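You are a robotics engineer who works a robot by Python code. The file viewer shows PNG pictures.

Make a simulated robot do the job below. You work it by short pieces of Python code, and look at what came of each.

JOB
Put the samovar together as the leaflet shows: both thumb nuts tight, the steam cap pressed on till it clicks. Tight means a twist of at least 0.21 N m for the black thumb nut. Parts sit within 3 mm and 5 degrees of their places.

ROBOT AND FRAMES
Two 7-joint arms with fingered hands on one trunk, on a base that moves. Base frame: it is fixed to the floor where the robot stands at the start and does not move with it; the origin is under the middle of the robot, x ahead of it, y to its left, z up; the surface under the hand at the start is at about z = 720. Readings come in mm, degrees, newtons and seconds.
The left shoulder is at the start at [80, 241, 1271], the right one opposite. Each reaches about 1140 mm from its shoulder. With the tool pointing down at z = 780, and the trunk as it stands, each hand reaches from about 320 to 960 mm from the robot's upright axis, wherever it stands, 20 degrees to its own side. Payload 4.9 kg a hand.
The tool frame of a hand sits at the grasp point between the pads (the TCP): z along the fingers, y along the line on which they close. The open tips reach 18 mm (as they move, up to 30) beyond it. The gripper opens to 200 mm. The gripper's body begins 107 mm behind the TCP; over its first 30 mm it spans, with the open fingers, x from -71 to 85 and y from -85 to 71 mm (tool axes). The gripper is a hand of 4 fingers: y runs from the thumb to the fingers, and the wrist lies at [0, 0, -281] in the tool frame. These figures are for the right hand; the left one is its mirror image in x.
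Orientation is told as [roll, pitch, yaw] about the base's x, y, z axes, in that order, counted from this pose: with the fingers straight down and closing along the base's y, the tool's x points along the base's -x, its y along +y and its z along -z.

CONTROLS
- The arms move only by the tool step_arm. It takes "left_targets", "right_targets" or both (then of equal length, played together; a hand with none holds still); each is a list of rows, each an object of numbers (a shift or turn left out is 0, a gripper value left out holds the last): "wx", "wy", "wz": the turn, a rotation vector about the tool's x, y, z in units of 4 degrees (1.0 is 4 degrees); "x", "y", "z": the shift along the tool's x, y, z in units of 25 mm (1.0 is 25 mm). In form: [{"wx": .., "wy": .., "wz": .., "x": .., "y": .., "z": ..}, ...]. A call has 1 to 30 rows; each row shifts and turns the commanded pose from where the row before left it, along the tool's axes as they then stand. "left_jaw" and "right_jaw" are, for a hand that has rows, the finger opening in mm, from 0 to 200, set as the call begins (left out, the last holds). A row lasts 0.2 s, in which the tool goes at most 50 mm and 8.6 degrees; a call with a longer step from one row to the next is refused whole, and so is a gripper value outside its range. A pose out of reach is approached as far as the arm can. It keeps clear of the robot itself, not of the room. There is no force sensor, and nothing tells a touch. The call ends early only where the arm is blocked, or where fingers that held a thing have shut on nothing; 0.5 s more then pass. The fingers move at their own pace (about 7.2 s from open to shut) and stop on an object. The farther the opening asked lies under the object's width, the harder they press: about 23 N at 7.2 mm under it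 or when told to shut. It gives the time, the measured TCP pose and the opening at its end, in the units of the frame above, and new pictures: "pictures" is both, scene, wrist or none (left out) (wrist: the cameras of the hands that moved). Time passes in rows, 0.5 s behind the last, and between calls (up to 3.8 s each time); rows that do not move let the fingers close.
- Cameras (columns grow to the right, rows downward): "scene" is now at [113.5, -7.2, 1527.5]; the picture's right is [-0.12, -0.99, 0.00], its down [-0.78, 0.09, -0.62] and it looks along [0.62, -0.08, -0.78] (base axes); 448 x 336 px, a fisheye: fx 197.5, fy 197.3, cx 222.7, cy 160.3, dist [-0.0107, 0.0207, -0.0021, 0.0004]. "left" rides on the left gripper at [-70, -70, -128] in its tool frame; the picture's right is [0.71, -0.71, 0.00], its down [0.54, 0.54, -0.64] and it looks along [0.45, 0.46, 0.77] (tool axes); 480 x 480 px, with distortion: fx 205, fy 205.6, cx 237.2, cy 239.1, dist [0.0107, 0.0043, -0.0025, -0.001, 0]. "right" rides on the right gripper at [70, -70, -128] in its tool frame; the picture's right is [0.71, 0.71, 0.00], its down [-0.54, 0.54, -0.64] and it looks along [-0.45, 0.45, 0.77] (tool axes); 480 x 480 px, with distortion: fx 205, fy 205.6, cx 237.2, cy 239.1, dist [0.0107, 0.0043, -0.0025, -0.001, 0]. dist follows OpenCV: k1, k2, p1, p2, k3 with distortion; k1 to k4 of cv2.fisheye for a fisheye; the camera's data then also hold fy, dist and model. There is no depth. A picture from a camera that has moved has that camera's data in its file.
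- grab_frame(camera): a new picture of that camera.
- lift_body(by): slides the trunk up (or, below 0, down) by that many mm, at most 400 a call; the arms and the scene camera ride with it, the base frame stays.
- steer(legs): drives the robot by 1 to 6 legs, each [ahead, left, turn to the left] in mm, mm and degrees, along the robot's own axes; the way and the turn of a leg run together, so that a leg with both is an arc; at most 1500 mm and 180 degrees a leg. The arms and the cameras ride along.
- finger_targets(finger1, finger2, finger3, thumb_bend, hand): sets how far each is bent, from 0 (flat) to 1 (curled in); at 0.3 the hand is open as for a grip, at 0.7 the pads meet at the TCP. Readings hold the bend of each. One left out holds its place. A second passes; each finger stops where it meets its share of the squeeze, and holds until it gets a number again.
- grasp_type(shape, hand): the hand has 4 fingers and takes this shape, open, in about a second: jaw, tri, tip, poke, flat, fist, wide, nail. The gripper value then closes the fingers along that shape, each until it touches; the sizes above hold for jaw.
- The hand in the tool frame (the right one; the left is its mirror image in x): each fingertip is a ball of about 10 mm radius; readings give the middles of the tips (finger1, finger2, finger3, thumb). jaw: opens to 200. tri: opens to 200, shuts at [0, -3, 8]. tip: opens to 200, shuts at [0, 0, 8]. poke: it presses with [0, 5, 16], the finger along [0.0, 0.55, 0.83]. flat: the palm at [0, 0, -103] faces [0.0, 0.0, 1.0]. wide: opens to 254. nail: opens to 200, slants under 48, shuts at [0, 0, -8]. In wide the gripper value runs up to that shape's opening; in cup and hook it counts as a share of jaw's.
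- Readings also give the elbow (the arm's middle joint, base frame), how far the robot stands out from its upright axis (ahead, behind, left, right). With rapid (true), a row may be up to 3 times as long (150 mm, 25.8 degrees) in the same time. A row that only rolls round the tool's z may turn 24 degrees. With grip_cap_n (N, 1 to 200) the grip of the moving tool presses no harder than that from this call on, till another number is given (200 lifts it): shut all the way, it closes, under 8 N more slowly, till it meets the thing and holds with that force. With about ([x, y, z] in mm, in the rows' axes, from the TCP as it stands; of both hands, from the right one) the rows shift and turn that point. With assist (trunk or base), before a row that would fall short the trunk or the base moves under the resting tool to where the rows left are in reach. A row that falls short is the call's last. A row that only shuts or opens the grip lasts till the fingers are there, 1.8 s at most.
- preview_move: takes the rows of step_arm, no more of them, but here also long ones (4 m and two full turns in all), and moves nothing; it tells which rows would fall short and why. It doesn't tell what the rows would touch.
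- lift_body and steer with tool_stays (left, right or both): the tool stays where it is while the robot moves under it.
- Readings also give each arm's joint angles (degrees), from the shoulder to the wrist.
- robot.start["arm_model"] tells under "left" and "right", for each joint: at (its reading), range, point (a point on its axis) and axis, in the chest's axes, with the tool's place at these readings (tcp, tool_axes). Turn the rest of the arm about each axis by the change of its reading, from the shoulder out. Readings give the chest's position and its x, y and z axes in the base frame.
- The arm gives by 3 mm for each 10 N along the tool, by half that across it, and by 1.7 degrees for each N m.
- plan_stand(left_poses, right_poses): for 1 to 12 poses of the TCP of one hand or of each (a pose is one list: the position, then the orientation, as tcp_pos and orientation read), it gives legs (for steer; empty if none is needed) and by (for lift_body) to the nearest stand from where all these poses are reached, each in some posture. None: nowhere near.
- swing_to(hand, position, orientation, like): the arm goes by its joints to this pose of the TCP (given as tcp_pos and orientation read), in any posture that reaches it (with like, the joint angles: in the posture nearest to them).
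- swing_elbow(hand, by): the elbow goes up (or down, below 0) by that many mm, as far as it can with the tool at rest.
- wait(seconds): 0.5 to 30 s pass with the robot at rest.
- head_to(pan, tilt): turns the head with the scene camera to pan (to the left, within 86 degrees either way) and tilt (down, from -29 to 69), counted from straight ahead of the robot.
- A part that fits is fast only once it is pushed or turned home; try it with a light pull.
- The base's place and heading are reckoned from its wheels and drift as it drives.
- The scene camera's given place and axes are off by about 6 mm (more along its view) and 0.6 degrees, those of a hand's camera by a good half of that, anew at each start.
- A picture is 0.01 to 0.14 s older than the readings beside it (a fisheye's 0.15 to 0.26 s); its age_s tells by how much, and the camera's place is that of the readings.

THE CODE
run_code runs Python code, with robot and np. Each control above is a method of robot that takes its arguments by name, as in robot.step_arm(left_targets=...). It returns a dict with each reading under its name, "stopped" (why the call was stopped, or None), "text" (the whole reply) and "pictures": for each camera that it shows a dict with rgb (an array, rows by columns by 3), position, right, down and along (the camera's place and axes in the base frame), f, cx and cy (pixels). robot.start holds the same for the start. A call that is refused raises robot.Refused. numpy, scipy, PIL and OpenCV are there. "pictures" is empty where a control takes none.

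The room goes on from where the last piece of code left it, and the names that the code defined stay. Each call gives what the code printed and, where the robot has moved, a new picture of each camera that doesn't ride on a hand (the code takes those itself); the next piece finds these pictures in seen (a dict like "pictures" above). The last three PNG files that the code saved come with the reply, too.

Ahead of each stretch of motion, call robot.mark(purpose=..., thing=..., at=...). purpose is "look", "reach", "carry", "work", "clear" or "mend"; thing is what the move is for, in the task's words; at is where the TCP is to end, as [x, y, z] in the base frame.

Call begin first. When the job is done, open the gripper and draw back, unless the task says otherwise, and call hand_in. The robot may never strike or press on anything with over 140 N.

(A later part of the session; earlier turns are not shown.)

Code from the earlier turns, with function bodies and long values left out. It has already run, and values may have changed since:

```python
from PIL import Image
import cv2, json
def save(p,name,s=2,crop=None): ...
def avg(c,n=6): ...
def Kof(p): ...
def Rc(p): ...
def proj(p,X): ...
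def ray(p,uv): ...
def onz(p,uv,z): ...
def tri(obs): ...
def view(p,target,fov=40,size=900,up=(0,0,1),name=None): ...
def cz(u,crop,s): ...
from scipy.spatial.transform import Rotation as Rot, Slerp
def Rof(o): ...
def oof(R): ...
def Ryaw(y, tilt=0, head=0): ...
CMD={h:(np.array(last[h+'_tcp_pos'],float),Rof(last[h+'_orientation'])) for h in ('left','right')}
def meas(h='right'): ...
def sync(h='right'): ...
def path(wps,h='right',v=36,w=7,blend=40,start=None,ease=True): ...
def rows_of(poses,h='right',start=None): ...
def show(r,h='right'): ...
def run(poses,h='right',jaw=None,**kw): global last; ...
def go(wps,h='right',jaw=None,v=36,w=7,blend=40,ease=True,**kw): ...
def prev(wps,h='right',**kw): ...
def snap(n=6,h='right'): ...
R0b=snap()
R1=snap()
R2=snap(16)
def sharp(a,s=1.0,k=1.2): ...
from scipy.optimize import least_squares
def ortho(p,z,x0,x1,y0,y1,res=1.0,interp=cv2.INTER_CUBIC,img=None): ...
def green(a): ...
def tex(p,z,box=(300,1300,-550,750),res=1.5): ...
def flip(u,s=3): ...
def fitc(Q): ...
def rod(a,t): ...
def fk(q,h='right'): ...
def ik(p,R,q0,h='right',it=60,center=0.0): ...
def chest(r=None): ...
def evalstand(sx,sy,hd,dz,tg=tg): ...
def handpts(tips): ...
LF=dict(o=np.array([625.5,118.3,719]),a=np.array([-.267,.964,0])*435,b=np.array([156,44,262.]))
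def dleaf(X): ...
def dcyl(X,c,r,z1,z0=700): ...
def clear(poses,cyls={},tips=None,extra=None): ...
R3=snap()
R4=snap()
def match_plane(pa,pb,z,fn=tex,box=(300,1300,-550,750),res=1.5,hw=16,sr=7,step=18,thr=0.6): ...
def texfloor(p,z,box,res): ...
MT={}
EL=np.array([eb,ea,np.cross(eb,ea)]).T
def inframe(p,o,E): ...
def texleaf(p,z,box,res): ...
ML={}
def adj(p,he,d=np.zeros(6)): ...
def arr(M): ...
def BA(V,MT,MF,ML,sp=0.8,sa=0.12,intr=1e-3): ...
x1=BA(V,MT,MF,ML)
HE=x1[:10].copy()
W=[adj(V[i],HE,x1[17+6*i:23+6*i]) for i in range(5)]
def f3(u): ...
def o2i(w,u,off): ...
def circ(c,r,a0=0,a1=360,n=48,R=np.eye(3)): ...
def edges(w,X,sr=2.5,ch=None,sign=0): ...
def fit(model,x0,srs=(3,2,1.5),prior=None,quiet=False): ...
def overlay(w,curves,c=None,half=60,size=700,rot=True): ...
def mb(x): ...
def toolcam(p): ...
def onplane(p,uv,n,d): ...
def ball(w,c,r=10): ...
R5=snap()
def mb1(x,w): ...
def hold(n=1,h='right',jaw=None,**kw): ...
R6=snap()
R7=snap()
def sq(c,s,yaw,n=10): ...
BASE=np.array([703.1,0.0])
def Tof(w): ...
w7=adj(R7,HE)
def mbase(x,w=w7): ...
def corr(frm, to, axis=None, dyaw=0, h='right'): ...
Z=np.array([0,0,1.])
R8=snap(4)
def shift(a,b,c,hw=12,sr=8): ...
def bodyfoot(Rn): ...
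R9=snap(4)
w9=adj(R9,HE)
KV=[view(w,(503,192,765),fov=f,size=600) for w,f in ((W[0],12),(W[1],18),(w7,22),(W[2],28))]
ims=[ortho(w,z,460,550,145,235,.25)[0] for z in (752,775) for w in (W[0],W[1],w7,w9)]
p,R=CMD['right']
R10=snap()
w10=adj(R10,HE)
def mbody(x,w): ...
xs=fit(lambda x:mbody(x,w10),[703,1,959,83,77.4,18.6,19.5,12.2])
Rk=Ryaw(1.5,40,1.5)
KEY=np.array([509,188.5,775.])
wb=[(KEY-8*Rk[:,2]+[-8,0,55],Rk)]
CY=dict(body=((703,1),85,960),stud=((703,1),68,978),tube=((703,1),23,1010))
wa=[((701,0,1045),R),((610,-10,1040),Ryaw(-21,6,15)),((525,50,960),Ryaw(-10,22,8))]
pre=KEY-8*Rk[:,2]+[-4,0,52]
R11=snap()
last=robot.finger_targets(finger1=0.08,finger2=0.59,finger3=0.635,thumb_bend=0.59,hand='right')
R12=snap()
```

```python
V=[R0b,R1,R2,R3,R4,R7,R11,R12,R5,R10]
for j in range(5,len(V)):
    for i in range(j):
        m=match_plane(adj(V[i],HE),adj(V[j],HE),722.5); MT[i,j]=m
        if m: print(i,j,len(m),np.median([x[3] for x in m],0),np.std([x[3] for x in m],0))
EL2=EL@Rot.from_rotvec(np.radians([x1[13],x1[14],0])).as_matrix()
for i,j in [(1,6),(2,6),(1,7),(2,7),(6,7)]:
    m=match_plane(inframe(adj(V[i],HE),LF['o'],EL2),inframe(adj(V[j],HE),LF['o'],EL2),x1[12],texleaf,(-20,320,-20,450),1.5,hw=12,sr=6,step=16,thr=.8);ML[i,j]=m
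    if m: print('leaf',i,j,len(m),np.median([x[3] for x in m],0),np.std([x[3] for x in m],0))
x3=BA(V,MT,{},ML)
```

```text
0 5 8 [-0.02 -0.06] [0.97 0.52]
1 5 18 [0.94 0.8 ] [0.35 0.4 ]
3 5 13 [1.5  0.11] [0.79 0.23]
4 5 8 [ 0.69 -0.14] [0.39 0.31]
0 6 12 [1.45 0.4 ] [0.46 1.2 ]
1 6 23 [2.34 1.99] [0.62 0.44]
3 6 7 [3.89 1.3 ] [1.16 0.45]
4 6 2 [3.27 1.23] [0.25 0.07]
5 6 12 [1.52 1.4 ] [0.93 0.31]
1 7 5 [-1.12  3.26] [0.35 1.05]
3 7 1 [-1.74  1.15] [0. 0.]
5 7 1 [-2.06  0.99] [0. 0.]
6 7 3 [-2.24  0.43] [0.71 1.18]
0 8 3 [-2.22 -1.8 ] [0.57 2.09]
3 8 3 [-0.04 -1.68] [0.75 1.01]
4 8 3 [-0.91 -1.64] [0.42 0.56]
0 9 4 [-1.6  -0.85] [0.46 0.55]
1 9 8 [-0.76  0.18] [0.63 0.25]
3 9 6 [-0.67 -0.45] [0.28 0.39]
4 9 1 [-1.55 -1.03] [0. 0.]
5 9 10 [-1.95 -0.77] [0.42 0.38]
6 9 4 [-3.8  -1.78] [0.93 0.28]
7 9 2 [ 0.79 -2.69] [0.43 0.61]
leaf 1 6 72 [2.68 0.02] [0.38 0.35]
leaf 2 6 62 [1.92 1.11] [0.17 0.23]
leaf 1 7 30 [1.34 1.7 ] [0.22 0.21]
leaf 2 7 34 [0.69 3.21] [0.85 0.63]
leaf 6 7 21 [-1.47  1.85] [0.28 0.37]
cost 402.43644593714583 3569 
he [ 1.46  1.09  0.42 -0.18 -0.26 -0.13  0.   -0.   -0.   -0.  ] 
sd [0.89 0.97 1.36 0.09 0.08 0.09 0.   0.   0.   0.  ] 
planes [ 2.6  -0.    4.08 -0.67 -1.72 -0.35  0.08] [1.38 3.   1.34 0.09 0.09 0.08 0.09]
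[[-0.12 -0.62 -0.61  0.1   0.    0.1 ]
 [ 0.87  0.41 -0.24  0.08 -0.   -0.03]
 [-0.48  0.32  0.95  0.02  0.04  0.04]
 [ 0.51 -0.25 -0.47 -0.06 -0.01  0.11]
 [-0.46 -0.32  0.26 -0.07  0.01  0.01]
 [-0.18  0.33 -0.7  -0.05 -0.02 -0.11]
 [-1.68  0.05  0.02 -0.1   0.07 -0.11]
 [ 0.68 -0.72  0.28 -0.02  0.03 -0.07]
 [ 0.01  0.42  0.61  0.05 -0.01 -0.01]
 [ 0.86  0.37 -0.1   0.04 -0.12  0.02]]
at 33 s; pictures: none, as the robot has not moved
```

```python
HE=x3[:10].copy(); W=[adj(V[i],HE,x3[17+6*i:23+6*i]) for i in range(len(V))]; ZT=721.1
def mh(x):
    c=x[:3];r=x[3]
    return [(W[1],circ(c,r,0,70,12),(1,-1,0),-1),(W[1],circ(c,r,100,170,12),(1,-1,0),-1),(W[6],circ(c,r,-20,40,12),(1,-1,0),-1),(W[6],circ(c,r,100,160,12),(1,-1,0),-1),(W[7],circ(c,r,-50,-10,12),(1,-1,0),-1),(W[7],circ(c,r,65,110,12),(1,-1,0),-1),(W[7],circ(c,r,130,290,30),(1,1,1),-1),(W[5],circ(c,r,40,90,12),(1,-1,0),-1)]
xh=fit(mh,[509,188.5,752,30])
def side(w,c,yaw,off=0,half=30,res=.1):
    a=np.radians(yaw);n=np.array([np.cos(a),np.sin(a),0]);t=np.array([-np.sin(a),np.cos(a),0])
    im=ortho(inframe(w,np.array(c,float),np.array([Z,t,-n]).T),off,-half,half,-half,half,res)[0]
    return im
def gam(a,g=.5): return (255*(a/255.)**g).astype(np.uint8)
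def grid(im,step=50):
    im=im.copy()
    for i in range(0,im.shape[0],step):
        for j in range(0,im.shape[1],step): cv2.circle(im,(j,i),1,(0,255,255),-1)
    return im
save(np.vstack([np.hstack([grid(gam(side(w,(*xh[:2],770),1.5,4))) for w in (W[6],W[7])]),np.hstack([overlay(w,[m[1] for m in mh(xh) if m[0] is w],c=(*xh[:2],760),half=h,size=600) for w,h in ((W[6],35),(W[7],50))])]),'a.png',1)
tc=toolcam(R12)
Image.fromarray(np.hstack([overlay(tc,[ball(tc,t) for t in R12['tips']],c=(230,220),half=80,size=700),overlay(W[6],sq((702.5,0,739),149.6,19.5,30)+[circ((587.3,-40.8,847.5),12.2,n=20)],c=(640,-20,790),half=70,size=700)])).save('b.png')
```

```text
fit [508.15 189.07 751.7   30.5 ] n 113 mad 0.12
at 33 s; pictures: a.png, b.png
```

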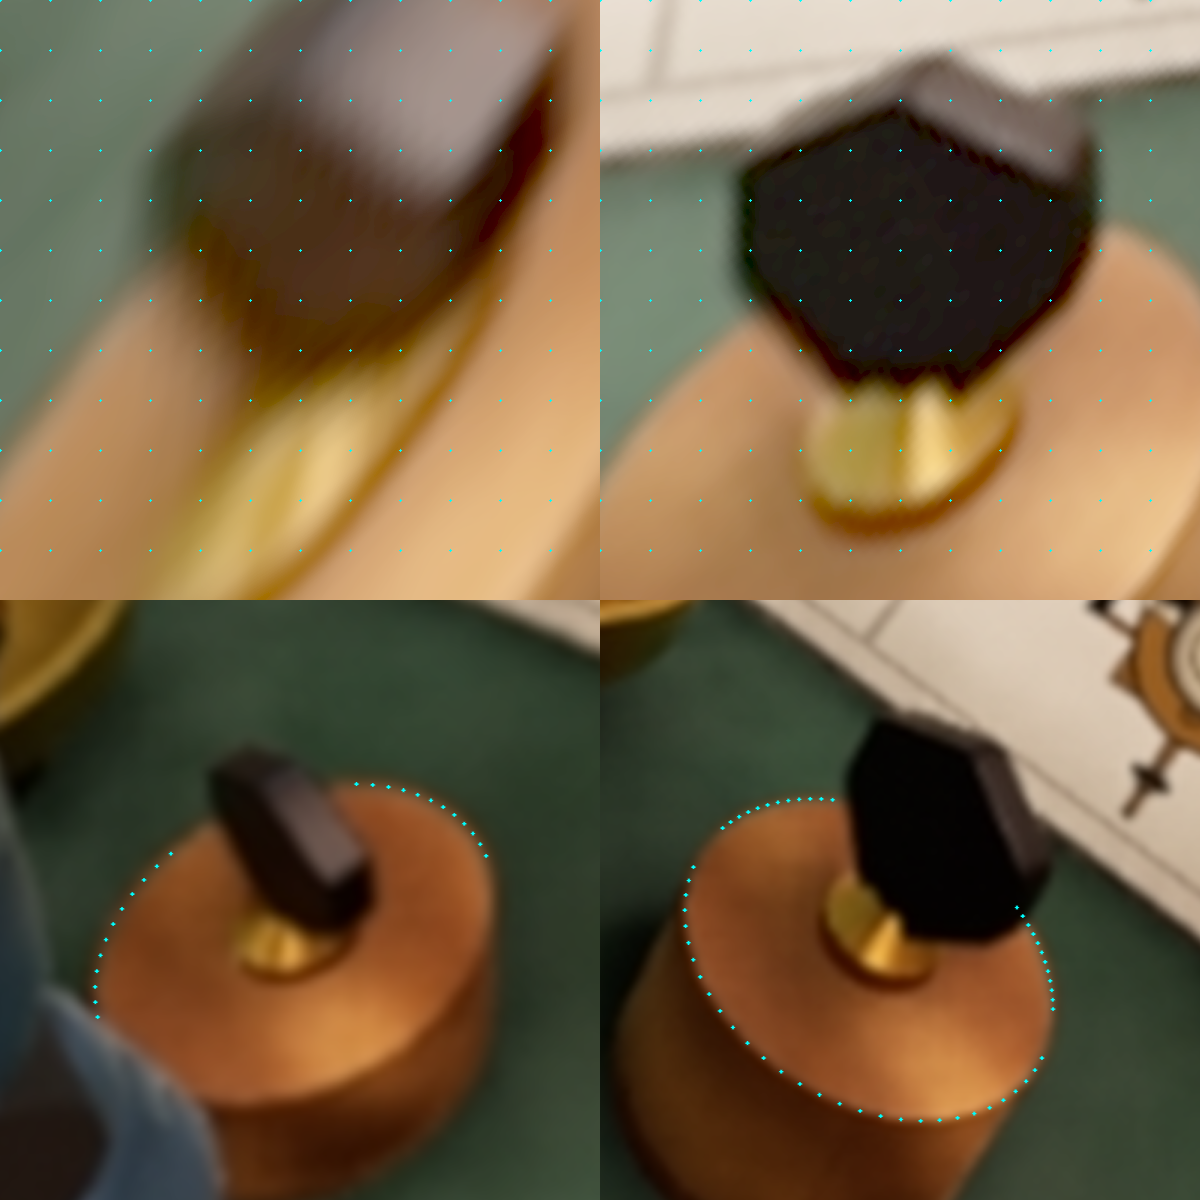

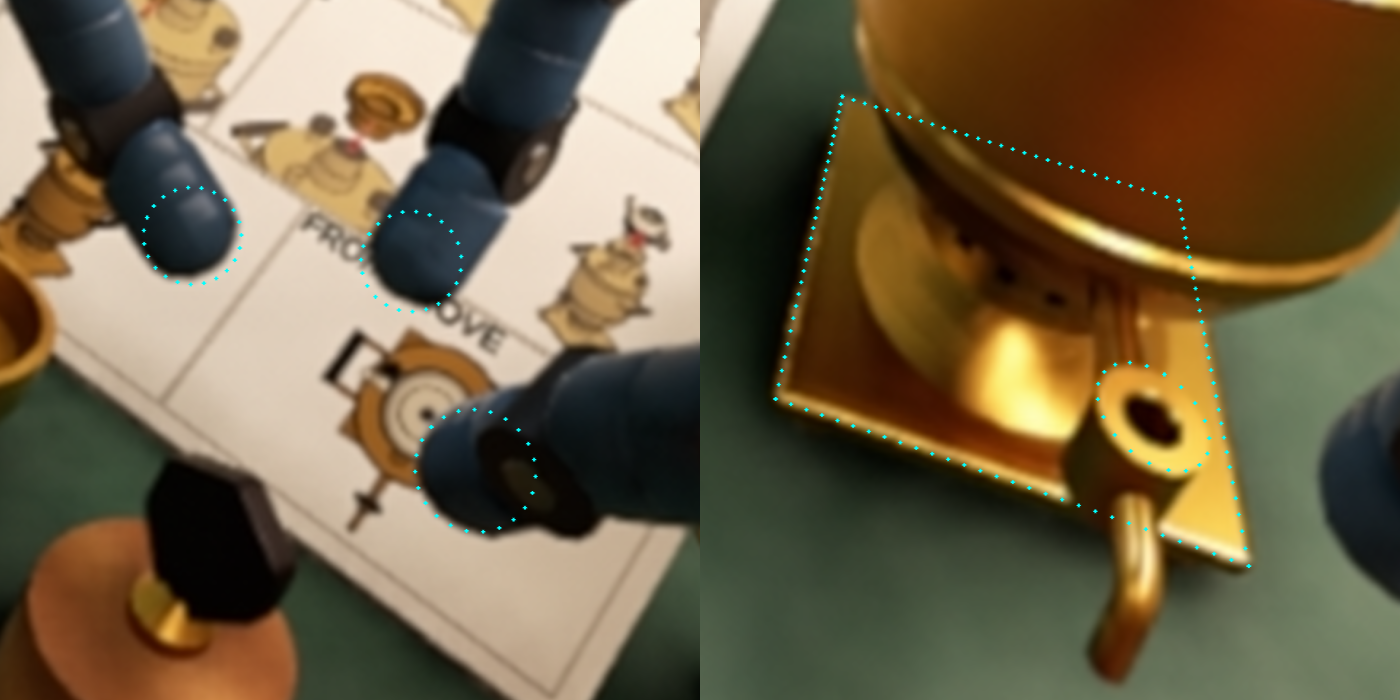

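```python
from scipy.spatial import ConvexHull
def keyverts(x):
    cx,cy,cz_,yaw,th,hw=x[:6]
    pr=[(0,13.2),(hw,5.3),(hw,-4.7),(5.5,-16),(-5.5,-16),(-hw,-4.7),(-hw,5.3)]
    Rr=Rot.from_euler('z',yaw,degrees=True).as_matrix()
    if len(x)>6: Rr=Rr@Rot.from_euler('xy',x[6:8],degrees=True).as_matrix()
    return np.array([(s*th/2,a,b) for s in(-1,1) for a,b in pr])@Rr.T+[cx,cy,cz_]
def hullsegs(w,X0):
    h=ConvexHull(proj(w,X0)).vertices[::-1]; return list(zip(h,np.roll(h,-1)))
xk0=[508.2,189,777,0,8,16]
SG={i:hullsegs(W[i],keyverts(xk0)) for i in (1,5,6,7)}
def mk(x):
    X=keyverts(x);return [(W[i],np.linspace(X[a],X[b],9)[2:-2],(1,1,1),1) for i in SG for a,b in SG[i]]
xk=fit(mk,xk0,srs=(2,1.5,1))
save(np.hstack([gam(overlay(W[i],[m[1] for m in mk(xk) if m[0] is W[i]],half=25,size=400)) for i in SG]),'a.png',1)
tc=toolcam(R12)
def f25(u): return 479-((np.array(u)+.5)/2.5-.5+[0,100])
print(onplane(tc,f25((884,486)),(1,0,0),12),onplane(tc,f25((724,474)),(1,0,0),11),onplane(tc,f25((795,166)),(0,1,0),-12),onplane(tc,f25((729,291)),(0,1,0),-11))
```

```text
fit [508.38 188.67 776.13  -0.78   8.33  17.7 ] n 158 mad 0.22
[ 12.   -74.61 -52.35] [ 11.   -49.87 -19.96] [-64.9  -12.   -50.57] [-46.49 -11.   -13.34]
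at 33 s; pictures: a.png
```

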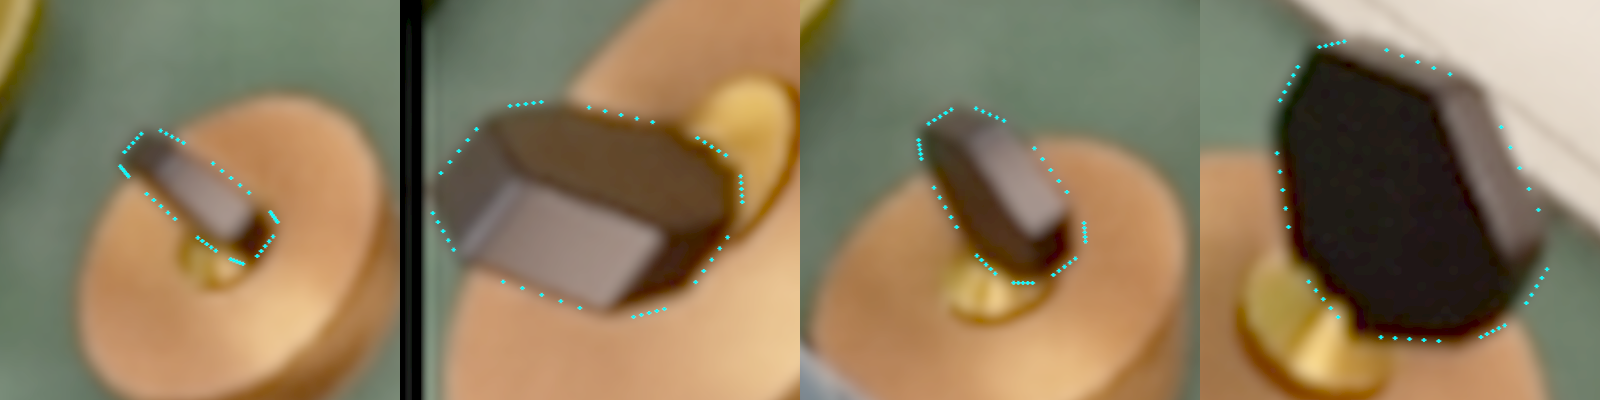

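```python
ALL=[R0b,R1,R2,R3,R4,R5,R6,R7,R8,R9,R10,R11,R12]
Rct=Rot.from_matrix([p['R'].T@Rc(p) for p in ALL]).mean().as_matrix(); pct=np.mean([p['R'].T@(p['position']-p['tcp']) for p in ALL],0); print(pct,np.std([p['R'].T@(p['position']-p['tcp']) for p in ALL],0),toolcam(R12)['position'])
def tcp_from(w):
    T=Tof(w)@np.linalg.inv(Tof(toolcam(w)));return T[:3,3],T[:3,:3]
def tocmd(p,R,w):
    # command that brings the true tool (as seen in registered view w, taken at the present pose) to p,R
    q,Q=tcp_from(w);c,C=CMD['right'];return c+(np.array(p)-q),Rot.from_matrix(R@Q.T@C).as_matrix()
print('edge',onz(W[7],[f25((105,545)),f25((510,940))],ZT)); print(tcp_from(W[7])[0],oof(tcp_from(W[7])[1]))
KEY=np.array([508.3,188.8,776.8]);Rk=Ryaw(-.8,45,-.8)
p,R=tocmd(KEY-8*Rk[:,2],Rk,W[7]);print(p,oof(R))
go([(p+28*Z,R),(p,R)],v=14,blend=10)
R13=snap();w13=adj(R13,HE)
def mh1(x,w):
    c=(x[0],x[1],751.7);r=30.5
    return [(w,circ(c,r,65,110,12),(1,-1,0),-1),(w,circ(c,r,130,280,30),(1,1,1),-1)]
xh1=fit(lambda x:mh1(x,w13),xh[:2],srs=(5,3,2))
q,Q=tcp_from(w13);print('pinch',q+8*Q[:,2],oof(Q),'tips',R13['tips']@Q.T+q)
X=keyverts([*xh1,776.5,-.8,8,16.5])
save(gam(overlay(w13,[m[1] for m in mh1(xh1,w13)]+[X],c=(240,220),half=90,size=900),.7),'a.png',1)
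```

```text
[  68.85  -70.22 -128.41] [0.94 0.72 0.62] [  69.1   -68.41 -128.79]
edge [[412.81 264.65 721.1 ]
 [458.86 116.06 721.1 ]]
[499.34 189.13 830.93] [ -0.55 -39.78   1.73]
[503.17 188.12 784.66] [  0.58 -45.22  -1.05]
t 34.5 stop None | tcp [501.9, 190.0, 784.2] [0.2, -45.1, -1.2] | cmd [503.17 188.12 784.66] [  0.58 -45.22  -1.05] | w 129.3 [0.11, 0.59, 0.63, 0.59]
   tips [[138.1, -0.3, -9.5], [-0.6, 37.0, 8.9], [-26.6, 0.1, 7.8], [-0.3, -37.2, 9.0]] q [-8.6, 75.5, -118.0, 109.9, 30.5, -99.4, 41.2] elbow [500.7, -139.8, 1141.1] chest [4.5, 4.3, 1271.5]
fit [507.   189.46] n 42 mad 0.23
pinch [507.81 189.56 776.69] [  0.25 -45.09  -1.16] tips [[397.94 191.41 691.23]
 [509.51 226.53 776.59]
 [526.44 189.28 795.67]
 [508.09 152.35 776.08]]
at 35 s; pictures: scene, a.png
```

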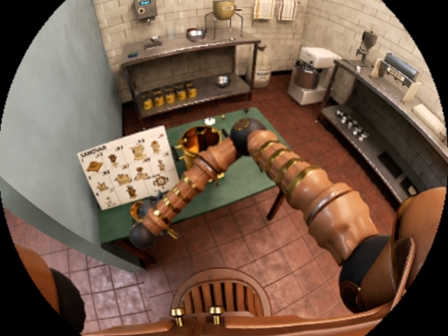

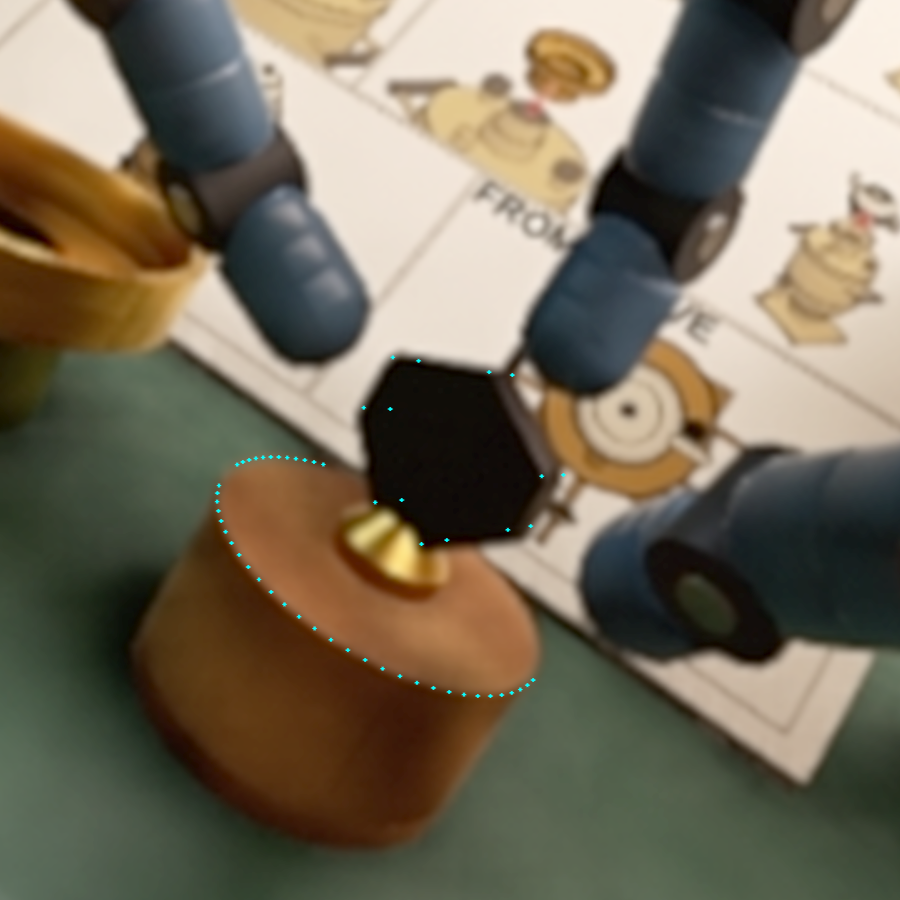

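```python
last=robot.finger_targets(finger2=0.70,thumb_bend=0.70,hand='right'); show(last)
R14=snap();w14=adj(R14,HE)
xh1=fit(lambda x:mh1(x,w14),xh[:2],srs=(5,3,2))
X=keyverts([*xh1,776.5,-.8,8,16.5])
save(gam(overlay(w14,[m[1] for m in mh1(xh1,w14)]+[X],c=(240,220),half=90,size=900),.7),'a.png',1)
```

```text
t 35.8 stop None | tcp [502.8, 188.8, 786.0] [0.2, -45.1, -1.2] | cmd [503.17 188.12 784.66] [  0.58 -45.22  -1.05] | w 126.4 [0.11, 0.59, 0.63, 0.7]
   tips [[138.1, -0.3, -9.5], [-0.8, 31.7, 13.9], [-26.6, 0.1, 7.8], [1.1, -19.0, 13.0]] q [-8.6, 75.6, -117.9, 110.1, 30.6, -99.5, 41.1] elbow [497.7, -141.4, 1143.0] chest [3.1, 5.4, 1271.2]
fit [509.73 195.51] n 35 mad 0.27
at 37 s; pictures: scene, a.png
```

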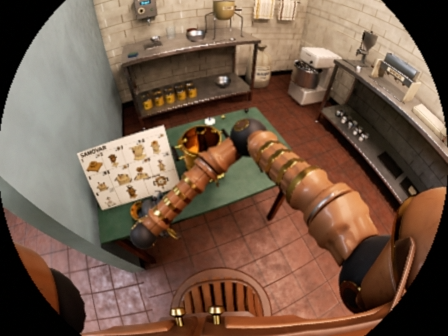

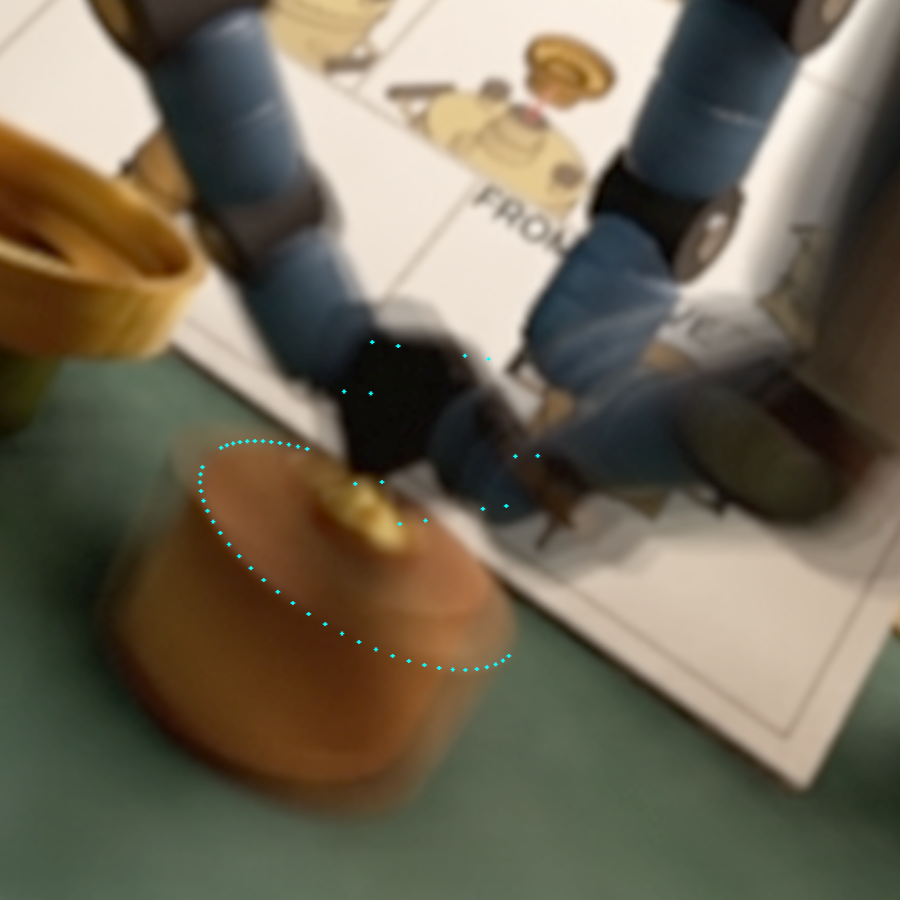

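```python
last=robot.grab_frame(camera='right'); show(last)
R14=snap();w14=adj(R14,HE); print(R14['sd'])
last=robot.grab_frame(camera='right'); show(last)
save(gam(overlay(w14,[circ((507,189.5,751.7),30.5)]+[ball(w14,t) for t in R14['tips']@tcp_from(w14)[1].T+tcp_from(w14)[0]],c=(250,220),half=120,size=1100),.7),'a.png',1)
```

```text
Traceback (most recent call last):
  File "code35", line 2, in <module>
    last=robot.grab_frame(camera='right'); show(last)
                                           ~~~~^^^^^^
  File "code4", line 45, in show
    print('t',r['time_s'],'stop',r['stopped'],'| tcp',r[h+'_tcp_pos'],r[h+'_orientation'],'| cmd',CMD[h][0],oof(CMD[h][1]),'| w',r[h+'_gripper_width'],r[h+'_bend'])
              ~^^^^^^^^^^
KeyError: 'time_s'
at 37 s; pictures: none, as the robot has not moved
```

```python
import ast
def read():
    global last
    r=robot.grab_frame(camera='right');d=dict(r)
    for l in r['text'].splitlines():
        if ': ' in l:
            k,v=l.split(': ',1)
            try: d[k]=ast.literal_eval(v)
            except Exception: d[k]=v
    last=d;return d
show(read())
R14=snap();w14=adj(R14,HE); print(R14['sd'])
show(read())
save(gam(overlay(w14,[circ((507,189.5,751.7),30.5)]+[ball(w14,t) for t in R14['tips']@tcp_from(w14)[1].T+tcp_from(w14)[0]],c=(250,220),half=120,size=1100),.7),'a.png',1)
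```

```text
Traceback (most recent call last):
  File "code36", line 12, in <module>
    show(read())
    ~~~~^^^^^^^^
  File "code4", line 45, in show
    print('t',r['time_s'],'stop',r['stopped'],'| tcp',r[h+'_tcp_pos'],r[h+'_orientation'],'| cmd',CMD[h][0],oof(CMD[h][1]),'| w',r[h+'_gripper_width'],r[h+'_bend'])
              ~^^^^^^^^^^
KeyError: 'time_s'
at 37 s; pictures: none, as the robot has not moved
```

```python
r=robot.grab_frame(camera='right');print(r['text'],r.keys())
A=avg('right',6);print(A['sd'],A['position'],R14['position']);w14=adj(A,HE)
save(gam(overlay(w14,[circ((507,189.5,751.7),30.5)]+[ball(w14,t) for t in R14['tips']@tcp_from(w14)[1].T+tcp_from(w14)[0]],c=(250,220),half=120,size=1100),.7),'a.png',1)
```

```text
taken dict_keys(['stopped', 'text', 'taken', 'pictures'])
2.2613280110895064 [362.6 121.9 824.9] [362.6 121.9 824.9]
at 37 s; pictures: a.png
```

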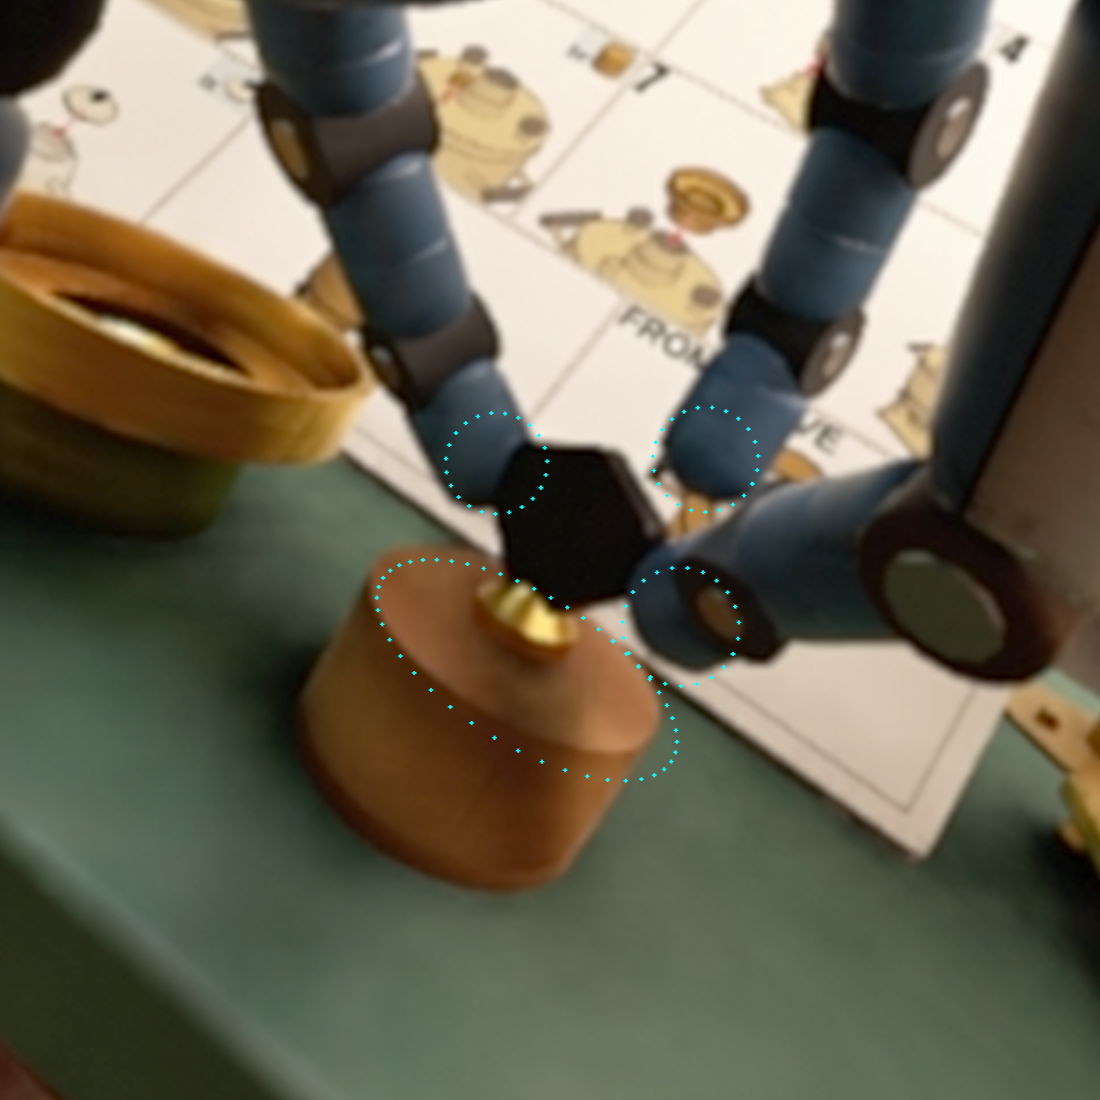

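```python
last=robot.wait(seconds=0.5); show(last)
fr=[robot.grab_frame(camera='right')['pictures']['right'] for i in range(4)]
save(np.hstack([gam(f['rgb'][::-1,::-1][180:350,160:330],.7) for f in [A]+fr[::3]]),'a.png',3)
```

```text
t 37.2 stop None | tcp [501.5, 189.6, 784.0] [0.4, -45.0, -1.3] | cmd [503.17 188.12 784.66] [  0.58 -45.22  -1.05] | w 125.1 [0.11, 0.56, 0.63, 0.7]
   tips [[138.1, -0.3, -9.5], [-0.4, 39.7, 17.7], [-26.6, 0.1, 7.8], [1.1, -10.4, 9.1]] q [-8.6, 75.5, -117.9, 110.0, 30.5, -99.4, 41.2] elbow [499.9, -141.7, 1139.3] chest [3.4, 5.5, 1271.1]
at 38 s; pictures: scene, a.png
```

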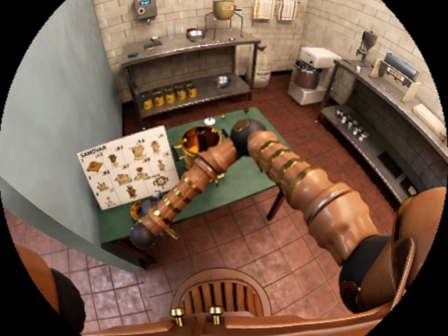

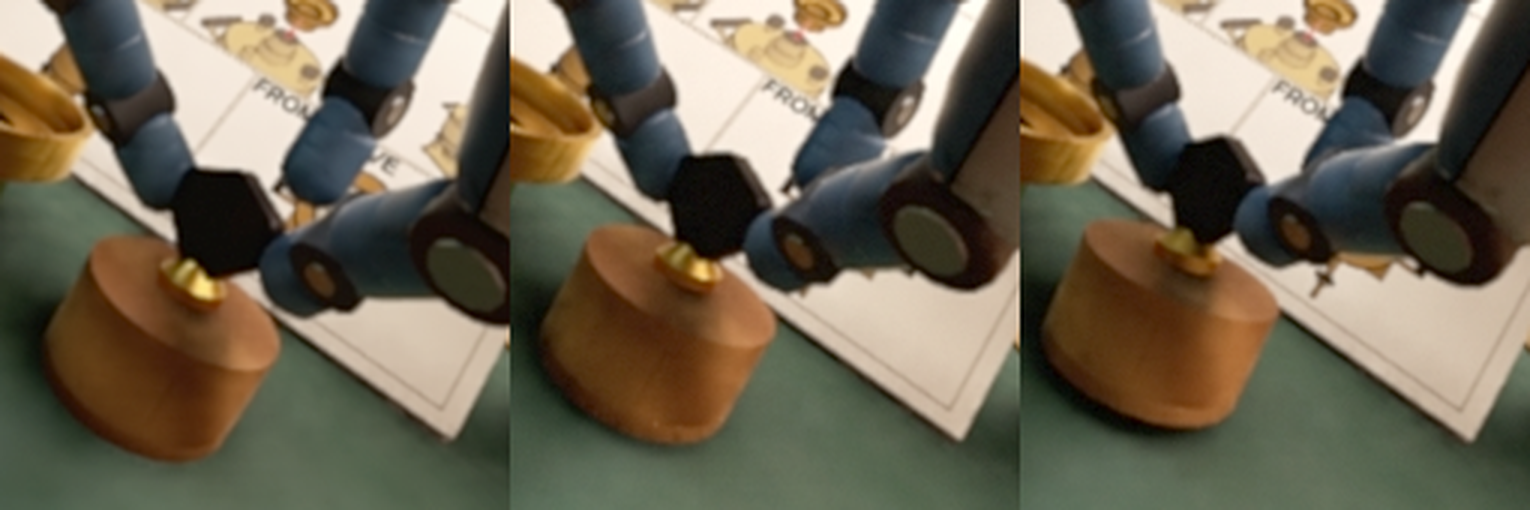

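```python
r=robot.grab_frame(camera='right');A2=r['pictures']['right'];print([l for l in r['text'].splitlines() if 'right_f' in l or 'right_b' in l or 'time' in l])
save(gam(A2['rgb'][::-1,::-1][160:380,130:350],.7),'a.png',4)
```

```text
[]
at 38 s; pictures: a.png
```

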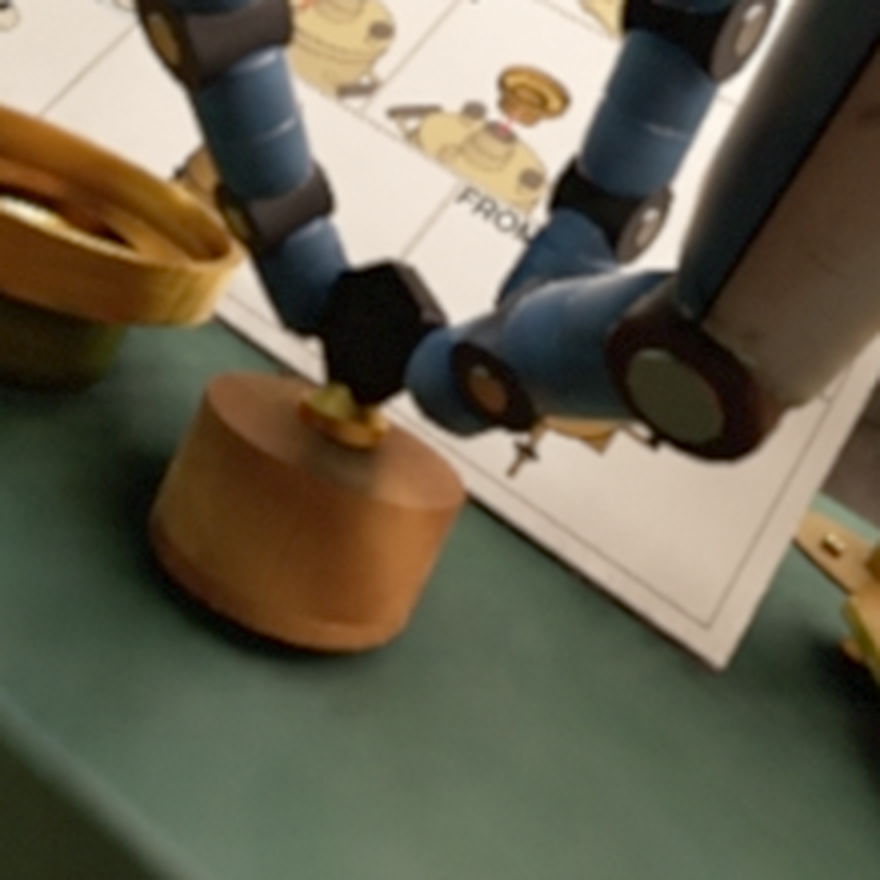

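```python
robot.mark(purpose='mend',thing='tap key',at=[503,189,784])
last=robot.finger_targets(finger2=0.53,thumb_bend=0.60,hand='right'); show(last)
fr=[robot.grab_frame(camera='right')['pictures']['right'] for i in range(4)]
R15=snap();w15=adj(R15,HE);print(R15['sd'])
xh1=fit(lambda x:mh1(x,w15),[512,197],srs=(10,7,5,3,2))
X=keyverts([*xh1,776.5,-.8,8,16.5])
save(gam(overlay(w15,[m[1] for m in mh1(xh1,w15)]+[X],c=(250,220),half=100,size=900),.7),'a.png',1)
```

```text
t 38.9 stop None | tcp [503.6, 189.6, 783.5] [0.3, -45.0, -1.2] | cmd [503.17 188.12 784.66] [  0.58 -45.22  -1.05] | w 128.8 [0.11, 0.48, 0.63, 0.6]
   tips [[138.1, -0.3, -9.5], [-0.5, 62.0, 14.8], [-26.6, 0.1, 7.8], [0.1, -34.3, 8.1]] q [-8.6, 75.5, -117.9, 109.9, 30.6, -99.3, 41.1] elbow [499.9, -141.7, 1139.3] chest [3.6, 5.7, 1271.1]
3.2177978797885576
fit [508.12 205.88] n 41 mad 0.12
at 39 s; pictures: scene, a.png
```

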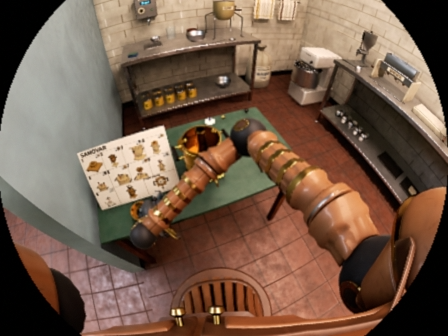

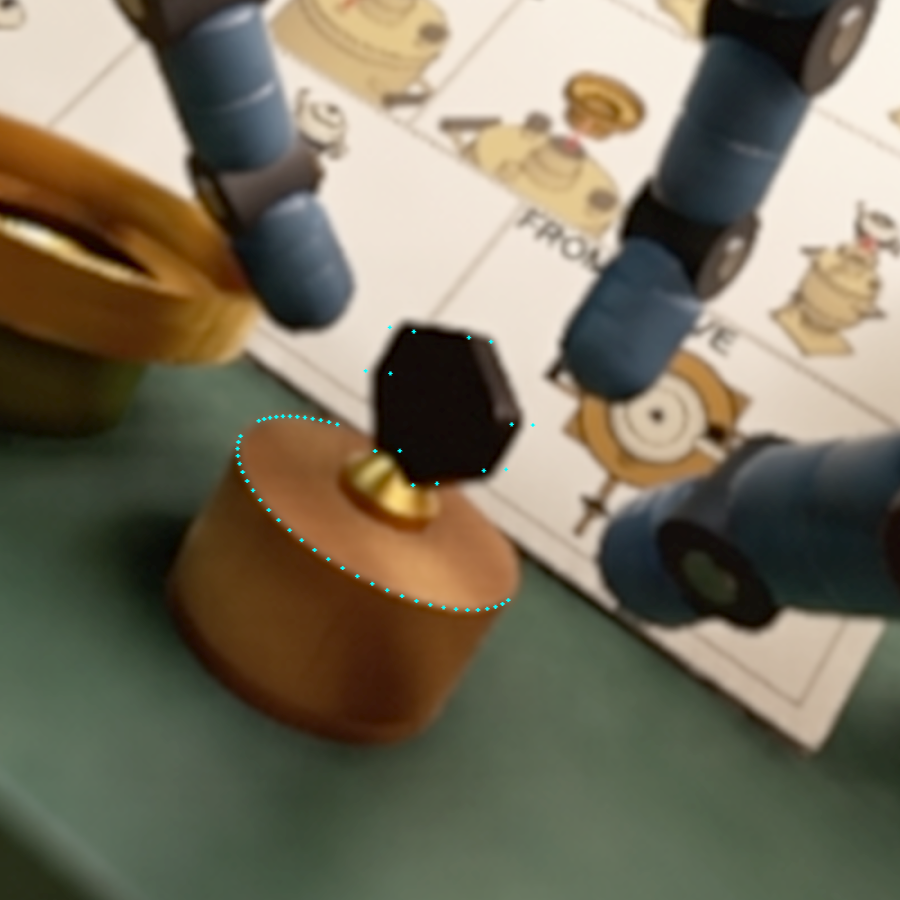

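```python
R15=snap();w15=adj(R15,HE)
def fitkey(w,x0,free,srs=(3,2,1.5),skip=()):
    x0=np.array(x0,float);sg=[s for k,s in enumerate(hullsegs(w,keyverts(x0))) if k not in skip]
    def full(y): x=x0.copy();x[free]=y;return x
    def m(y):
        X=keyverts(full(y));return [(w,np.linspace(X[a],X[b],11)[2:-2],(1,1,1),1) for a,b in sg]
    return full(fit(m,x0[free],srs=srs))
k13=fitkey(w13,[507,189.5,776.5,-.8,8,16.5],[0,1,3,5]); 
xh1=fit(lambda x:mh1(x,w15),xh1)
k15=fitkey(w15,[*xh1,776.5,-10,8,k13[5]],[0,1,3])
q,Q=tcp_from(w15);print('pinch',q+8*Q[:,2],oof(Q))
save(np.hstack([gam(overlay(w,[keyverts(k)],half=35,size=600),.5) for w,k in ((w13,k13),(w15,k15))]),'a.png',1)
```

```text
fit [507.63 190.     1.28  17.12] n 46 mad 0.25
fit [508.13 205.93] n 40 mad 0.13
fit [506.86 204.74 -10.  ] n 43 mad 0.14
pinch [506.86 190.02 777.71] [  0.44 -44.88  -1.32]
at 39 s; pictures: a.png
```

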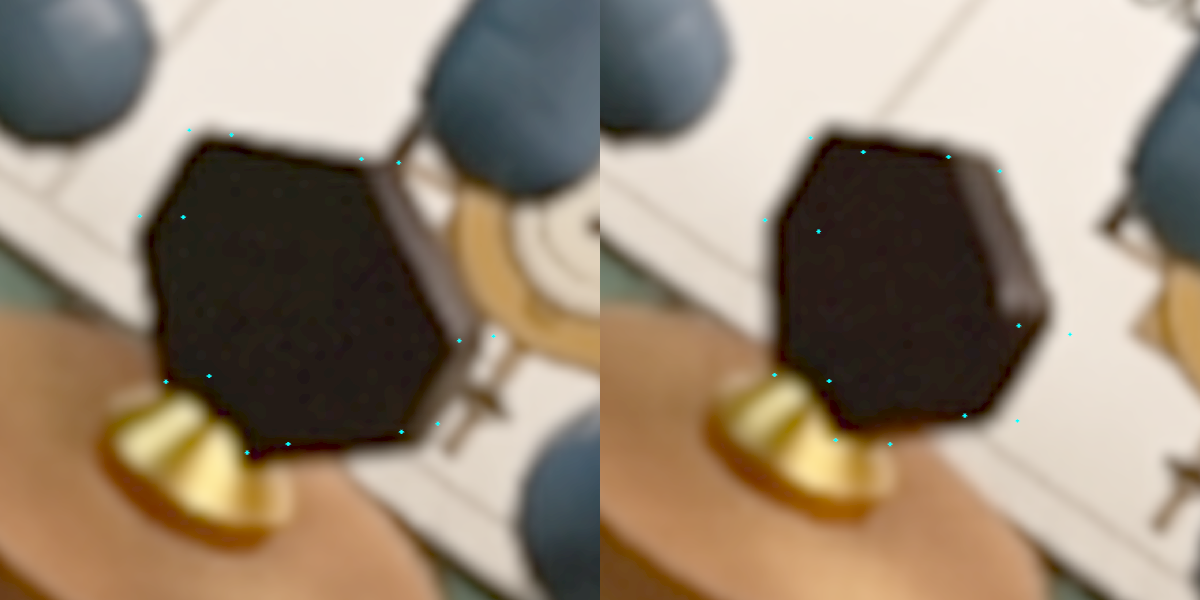

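```python
overlay(w13,[keyverts(k13)],half=35,size=600);u13=overlay.inv([(447,345),(362,165),(200,135),(140,235),(477,335),(396,165),(420,440)])
overlay(w15,[keyverts(k15)],half=35,size=600);u15=overlay.inv([(400,318),(350,160),(228,130),(172,225),(450,310),(392,163),(397,412)])
def kp(s,c,yaw,ti=(0,0)):
    hw,hb,zt,zb,za,th=s
    return np.array([(-th,-hw,zt),(-th,0,za),(-th,hw,zt),(-th,hb,zb),(th,-hw,zt),(th,0,za),(th,-hb,zb)])@(Rot.from_euler('z',yaw,degrees=True)*Rot.from_euler('xy',ti,degrees=True)).as_matrix().T+c
def res(x): return np.r_[(proj(w13,kp(x[:6],(x[6],x[7],776.5),x[11]))-u13).ravel(),(proj(w15,kp(x[:6],(x[8],x[9],776.5),x[10]))-u15).ravel(),(x[6:10]-[507,189.46,508.13,205.93])*.7,(x[11]+.8)*.4]
s=least_squares(res,[16,16,5,-5,13,4,507,189.5,508,206,-15,-.8]);print(s.x,s.fun)
```

```text
[ 16.19  16.58   5.23  -5.89  12.93   3.25 506.35 189.34 508.58 206.37
 -13.26  -1.07] [-0.26  0.76  0.12  0.12  0.05 -0.41 -0.17  0.36 -0.36 -0.2   0.27 -0.37
 -0.06  0.26 -0.65  1.09  0.24  0.95  0.41 -0.95 -0.07 -0.12  0.04 -0.98
  0.07 -0.28  0.32 -0.51 -0.45 -0.08  0.32  0.31 -0.11]
at 39 s; pictures: none, as the robot has not moved
```

```python
KEY=np.array([508.3,206.1,776.8]);Rk=Ryaw(-13.4,45,-13.4)
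p,R=tocmd(KEY-9*Rk[:,2],Rk,w15)
robot.mark(purpose='mend',thing='tap key',at=[float(v) for v in p])
go([(p,R)],v=14,w=6)
last=robot.finger_targets(finger2=0.60,hand='right'); show(last)
avg('right',5)
R16=snap();w16=adj(R16,HE);print(R16['sd'])
xh1=fit(lambda x:mh1(x,w16),xh1,srs=(5,3,2))
q,Q=tcp_from(w16);print('pinch',q+8*Q[:,2],oof(Q),'tips',R16['tips']@Q.T+q)
ks=s.x[:6]
save(gam(overlay(w16,[m[1] for m in mh1(xh1,w16)]+[kp(ks,(*xh1,776.5),-13.4)],c=(240,220),half=90,size=900),.7),'a.png',1)
```

```text
t 40.0 stop None | tcp [501.6, 207.1, 782.8] [-0.6, -44.9, -12.5] | cmd [504.06 205.61 784.44] [  0.14 -45.34 -13.13] | w 128.9 [0.11, 0.53, 0.63, 0.6]
   tips [[138.1, -0.3, -9.5], [-0.2, 52.7, 8.2], [-26.6, 0.1, 7.8], [-0.4, -35.0, 7.5]] q [-13.7, 71.8, -111.7, 101.0, 35.5, -106.0, 44.7] elbow [477.5, -105.3, 1115.4] chest [4.0, 5.2, 1271.2]
t 41.0 stop None | tcp [501.9, 207.2, 783.0] [-0.7, -45.0, -12.9] | cmd [504.06 205.61 784.44] [  0.14 -45.34 -13.13] | w 128.9 [0.11, 0.6, 0.63, 0.6]
   tips [[138.1, -0.3, -9.5], [0.8, 35.0, 8.5], [-26.6, 0.1, 7.8], [-0.4, -35.0, 7.5]] q [-13.8, 71.7, -111.5, 100.8, 35.7, -106.2, 44.8] elbow [476.9, -101.1, 1117.3] chest [4.1, 5.0, 1271.2]
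2.5638473151251984
fit [508.54 205.21] n 42 mad 0.39
pinch [509.   206.09 777.02] [ -0.71 -44.88 -12.79] tips [[401.51 230.4  691.97]
 [516.83 240.19 775.79]
 [527.27 202.05 795.93]
 [500.89 172.05 777.96]]
at 41 s; pictures: scene, a.png
```

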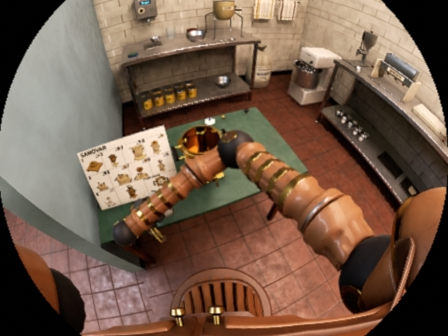

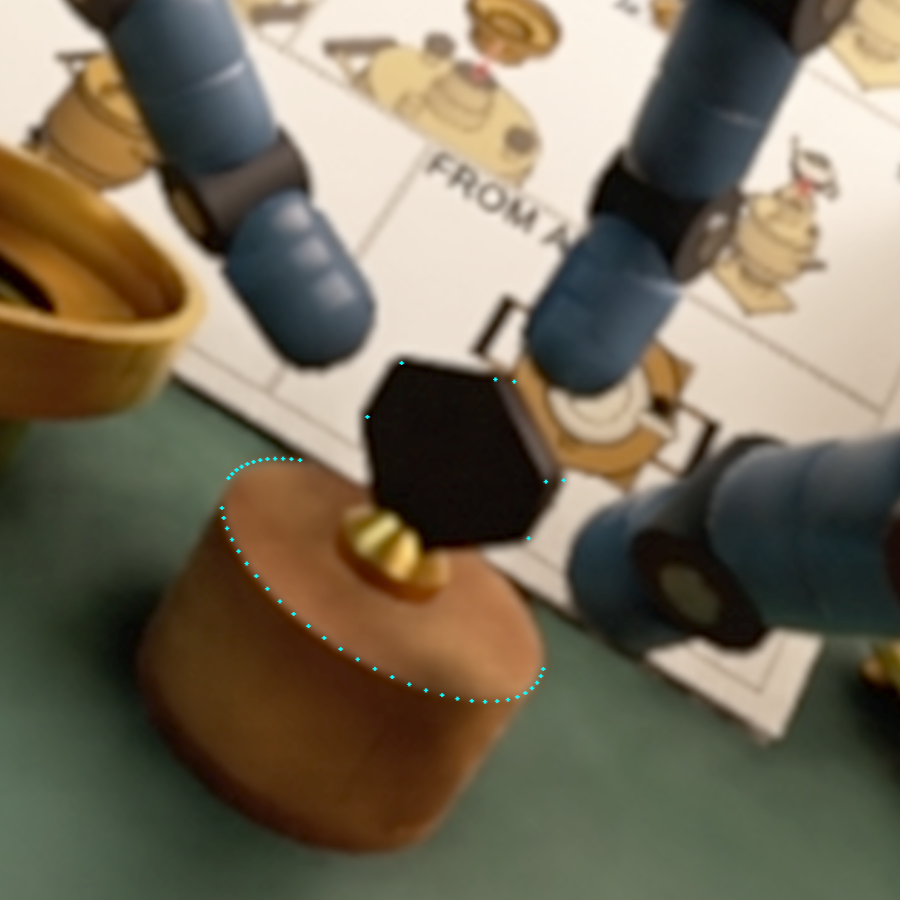

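```python
last=robot.finger_targets(finger2=0.647,thumb_bend=0.647,hand='right'); show(last)
fr=[robot.grab_frame(camera='right')['pictures']['right'] for i in range(8)]
save(np.hstack([gam(f['rgb'][::-1,::-1][190:350,160:320],.7) for f in [R16,fr[0],fr[3],fr[7]]]),'a.png',2.5)
```

```text
t 42.3 stop None | tcp [501.8, 207.3, 783.1] [-0.7, -45.0, -12.9] | cmd [504.06 205.61 784.44] [  0.14 -45.34 -13.13] | w 127.0 [0.11, 0.63, 0.63, 0.64]
   tips [[138.1, -0.3, -9.5], [-0.5, 26.1, 9.5], [-26.6, 0.1, 7.8], [0.3, -26.3, 8.9]] q [-13.8, 71.8, -111.5, 100.8, 35.6, -106.2, 44.8] elbow [476.9, -101.1, 1117.3] chest [4.0, 4.9, 1271.2]
at 42 s; pictures: scene, a.png
```

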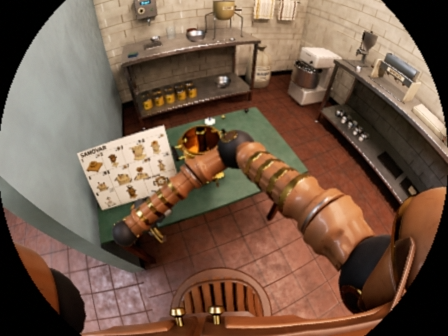

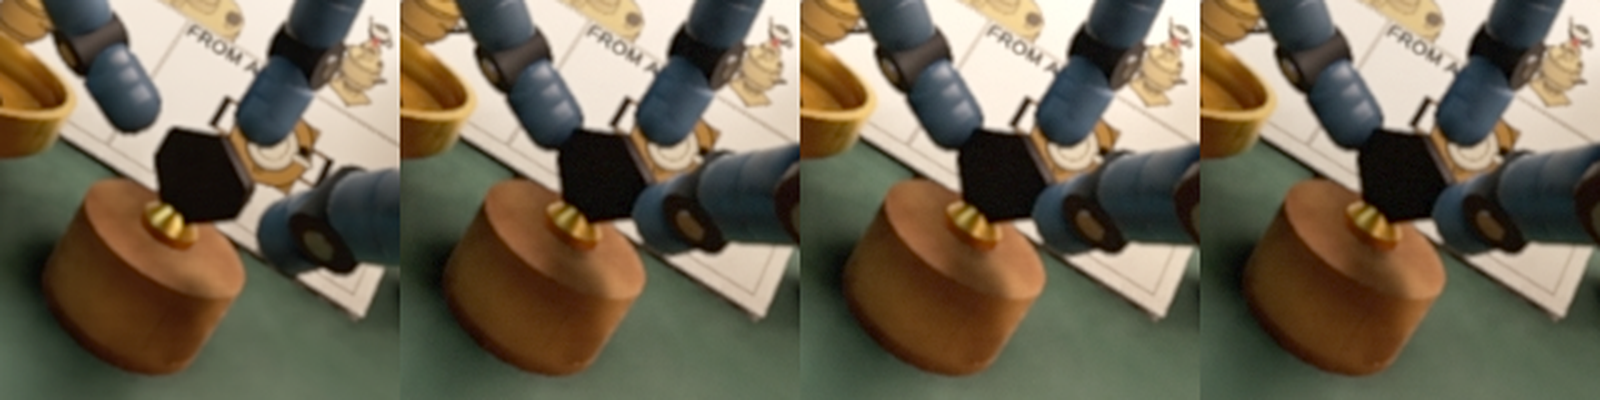

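```python
R17=snap();w17=adj(R17,HE)
TAP=np.array([587.3,-40.8,847.3])
robot.mark(purpose='carry',thing='tap key',at=[582,-43,879])
p,R=CMD['right']
go([(p+48*Z,R)],v=10)
R18=snap();w18=adj(R18,HE)
save(np.hstack([gam(f['rgb'][::-1,::-1][190:400,140:320],.7) for f in [R17,R18]]),'a.png',4)
```

```text
t 44.1 stop None | tcp [504.3, 206.6, 830.2] [-0.4, -45.4, -12.9] | cmd [504.06 205.61 832.44] [  0.14 -45.34 -13.13] | w 126.0 [0.11, 0.62, 0.63, 0.63]
   tips [[138.1, -0.3, -9.5], [2.3, 27.9, 10.3], [-26.6, 0.1, 7.8], [0.1, -23.8, 6.6]] q [-15.3, 80.8, -113.7, 104.7, 44.6, -104.9, 49.4] elbow [494.2, -87.5, 1182.1] chest [4.3, 5.7, 1270.0]
at 44 s; pictures: scene, a.png
```

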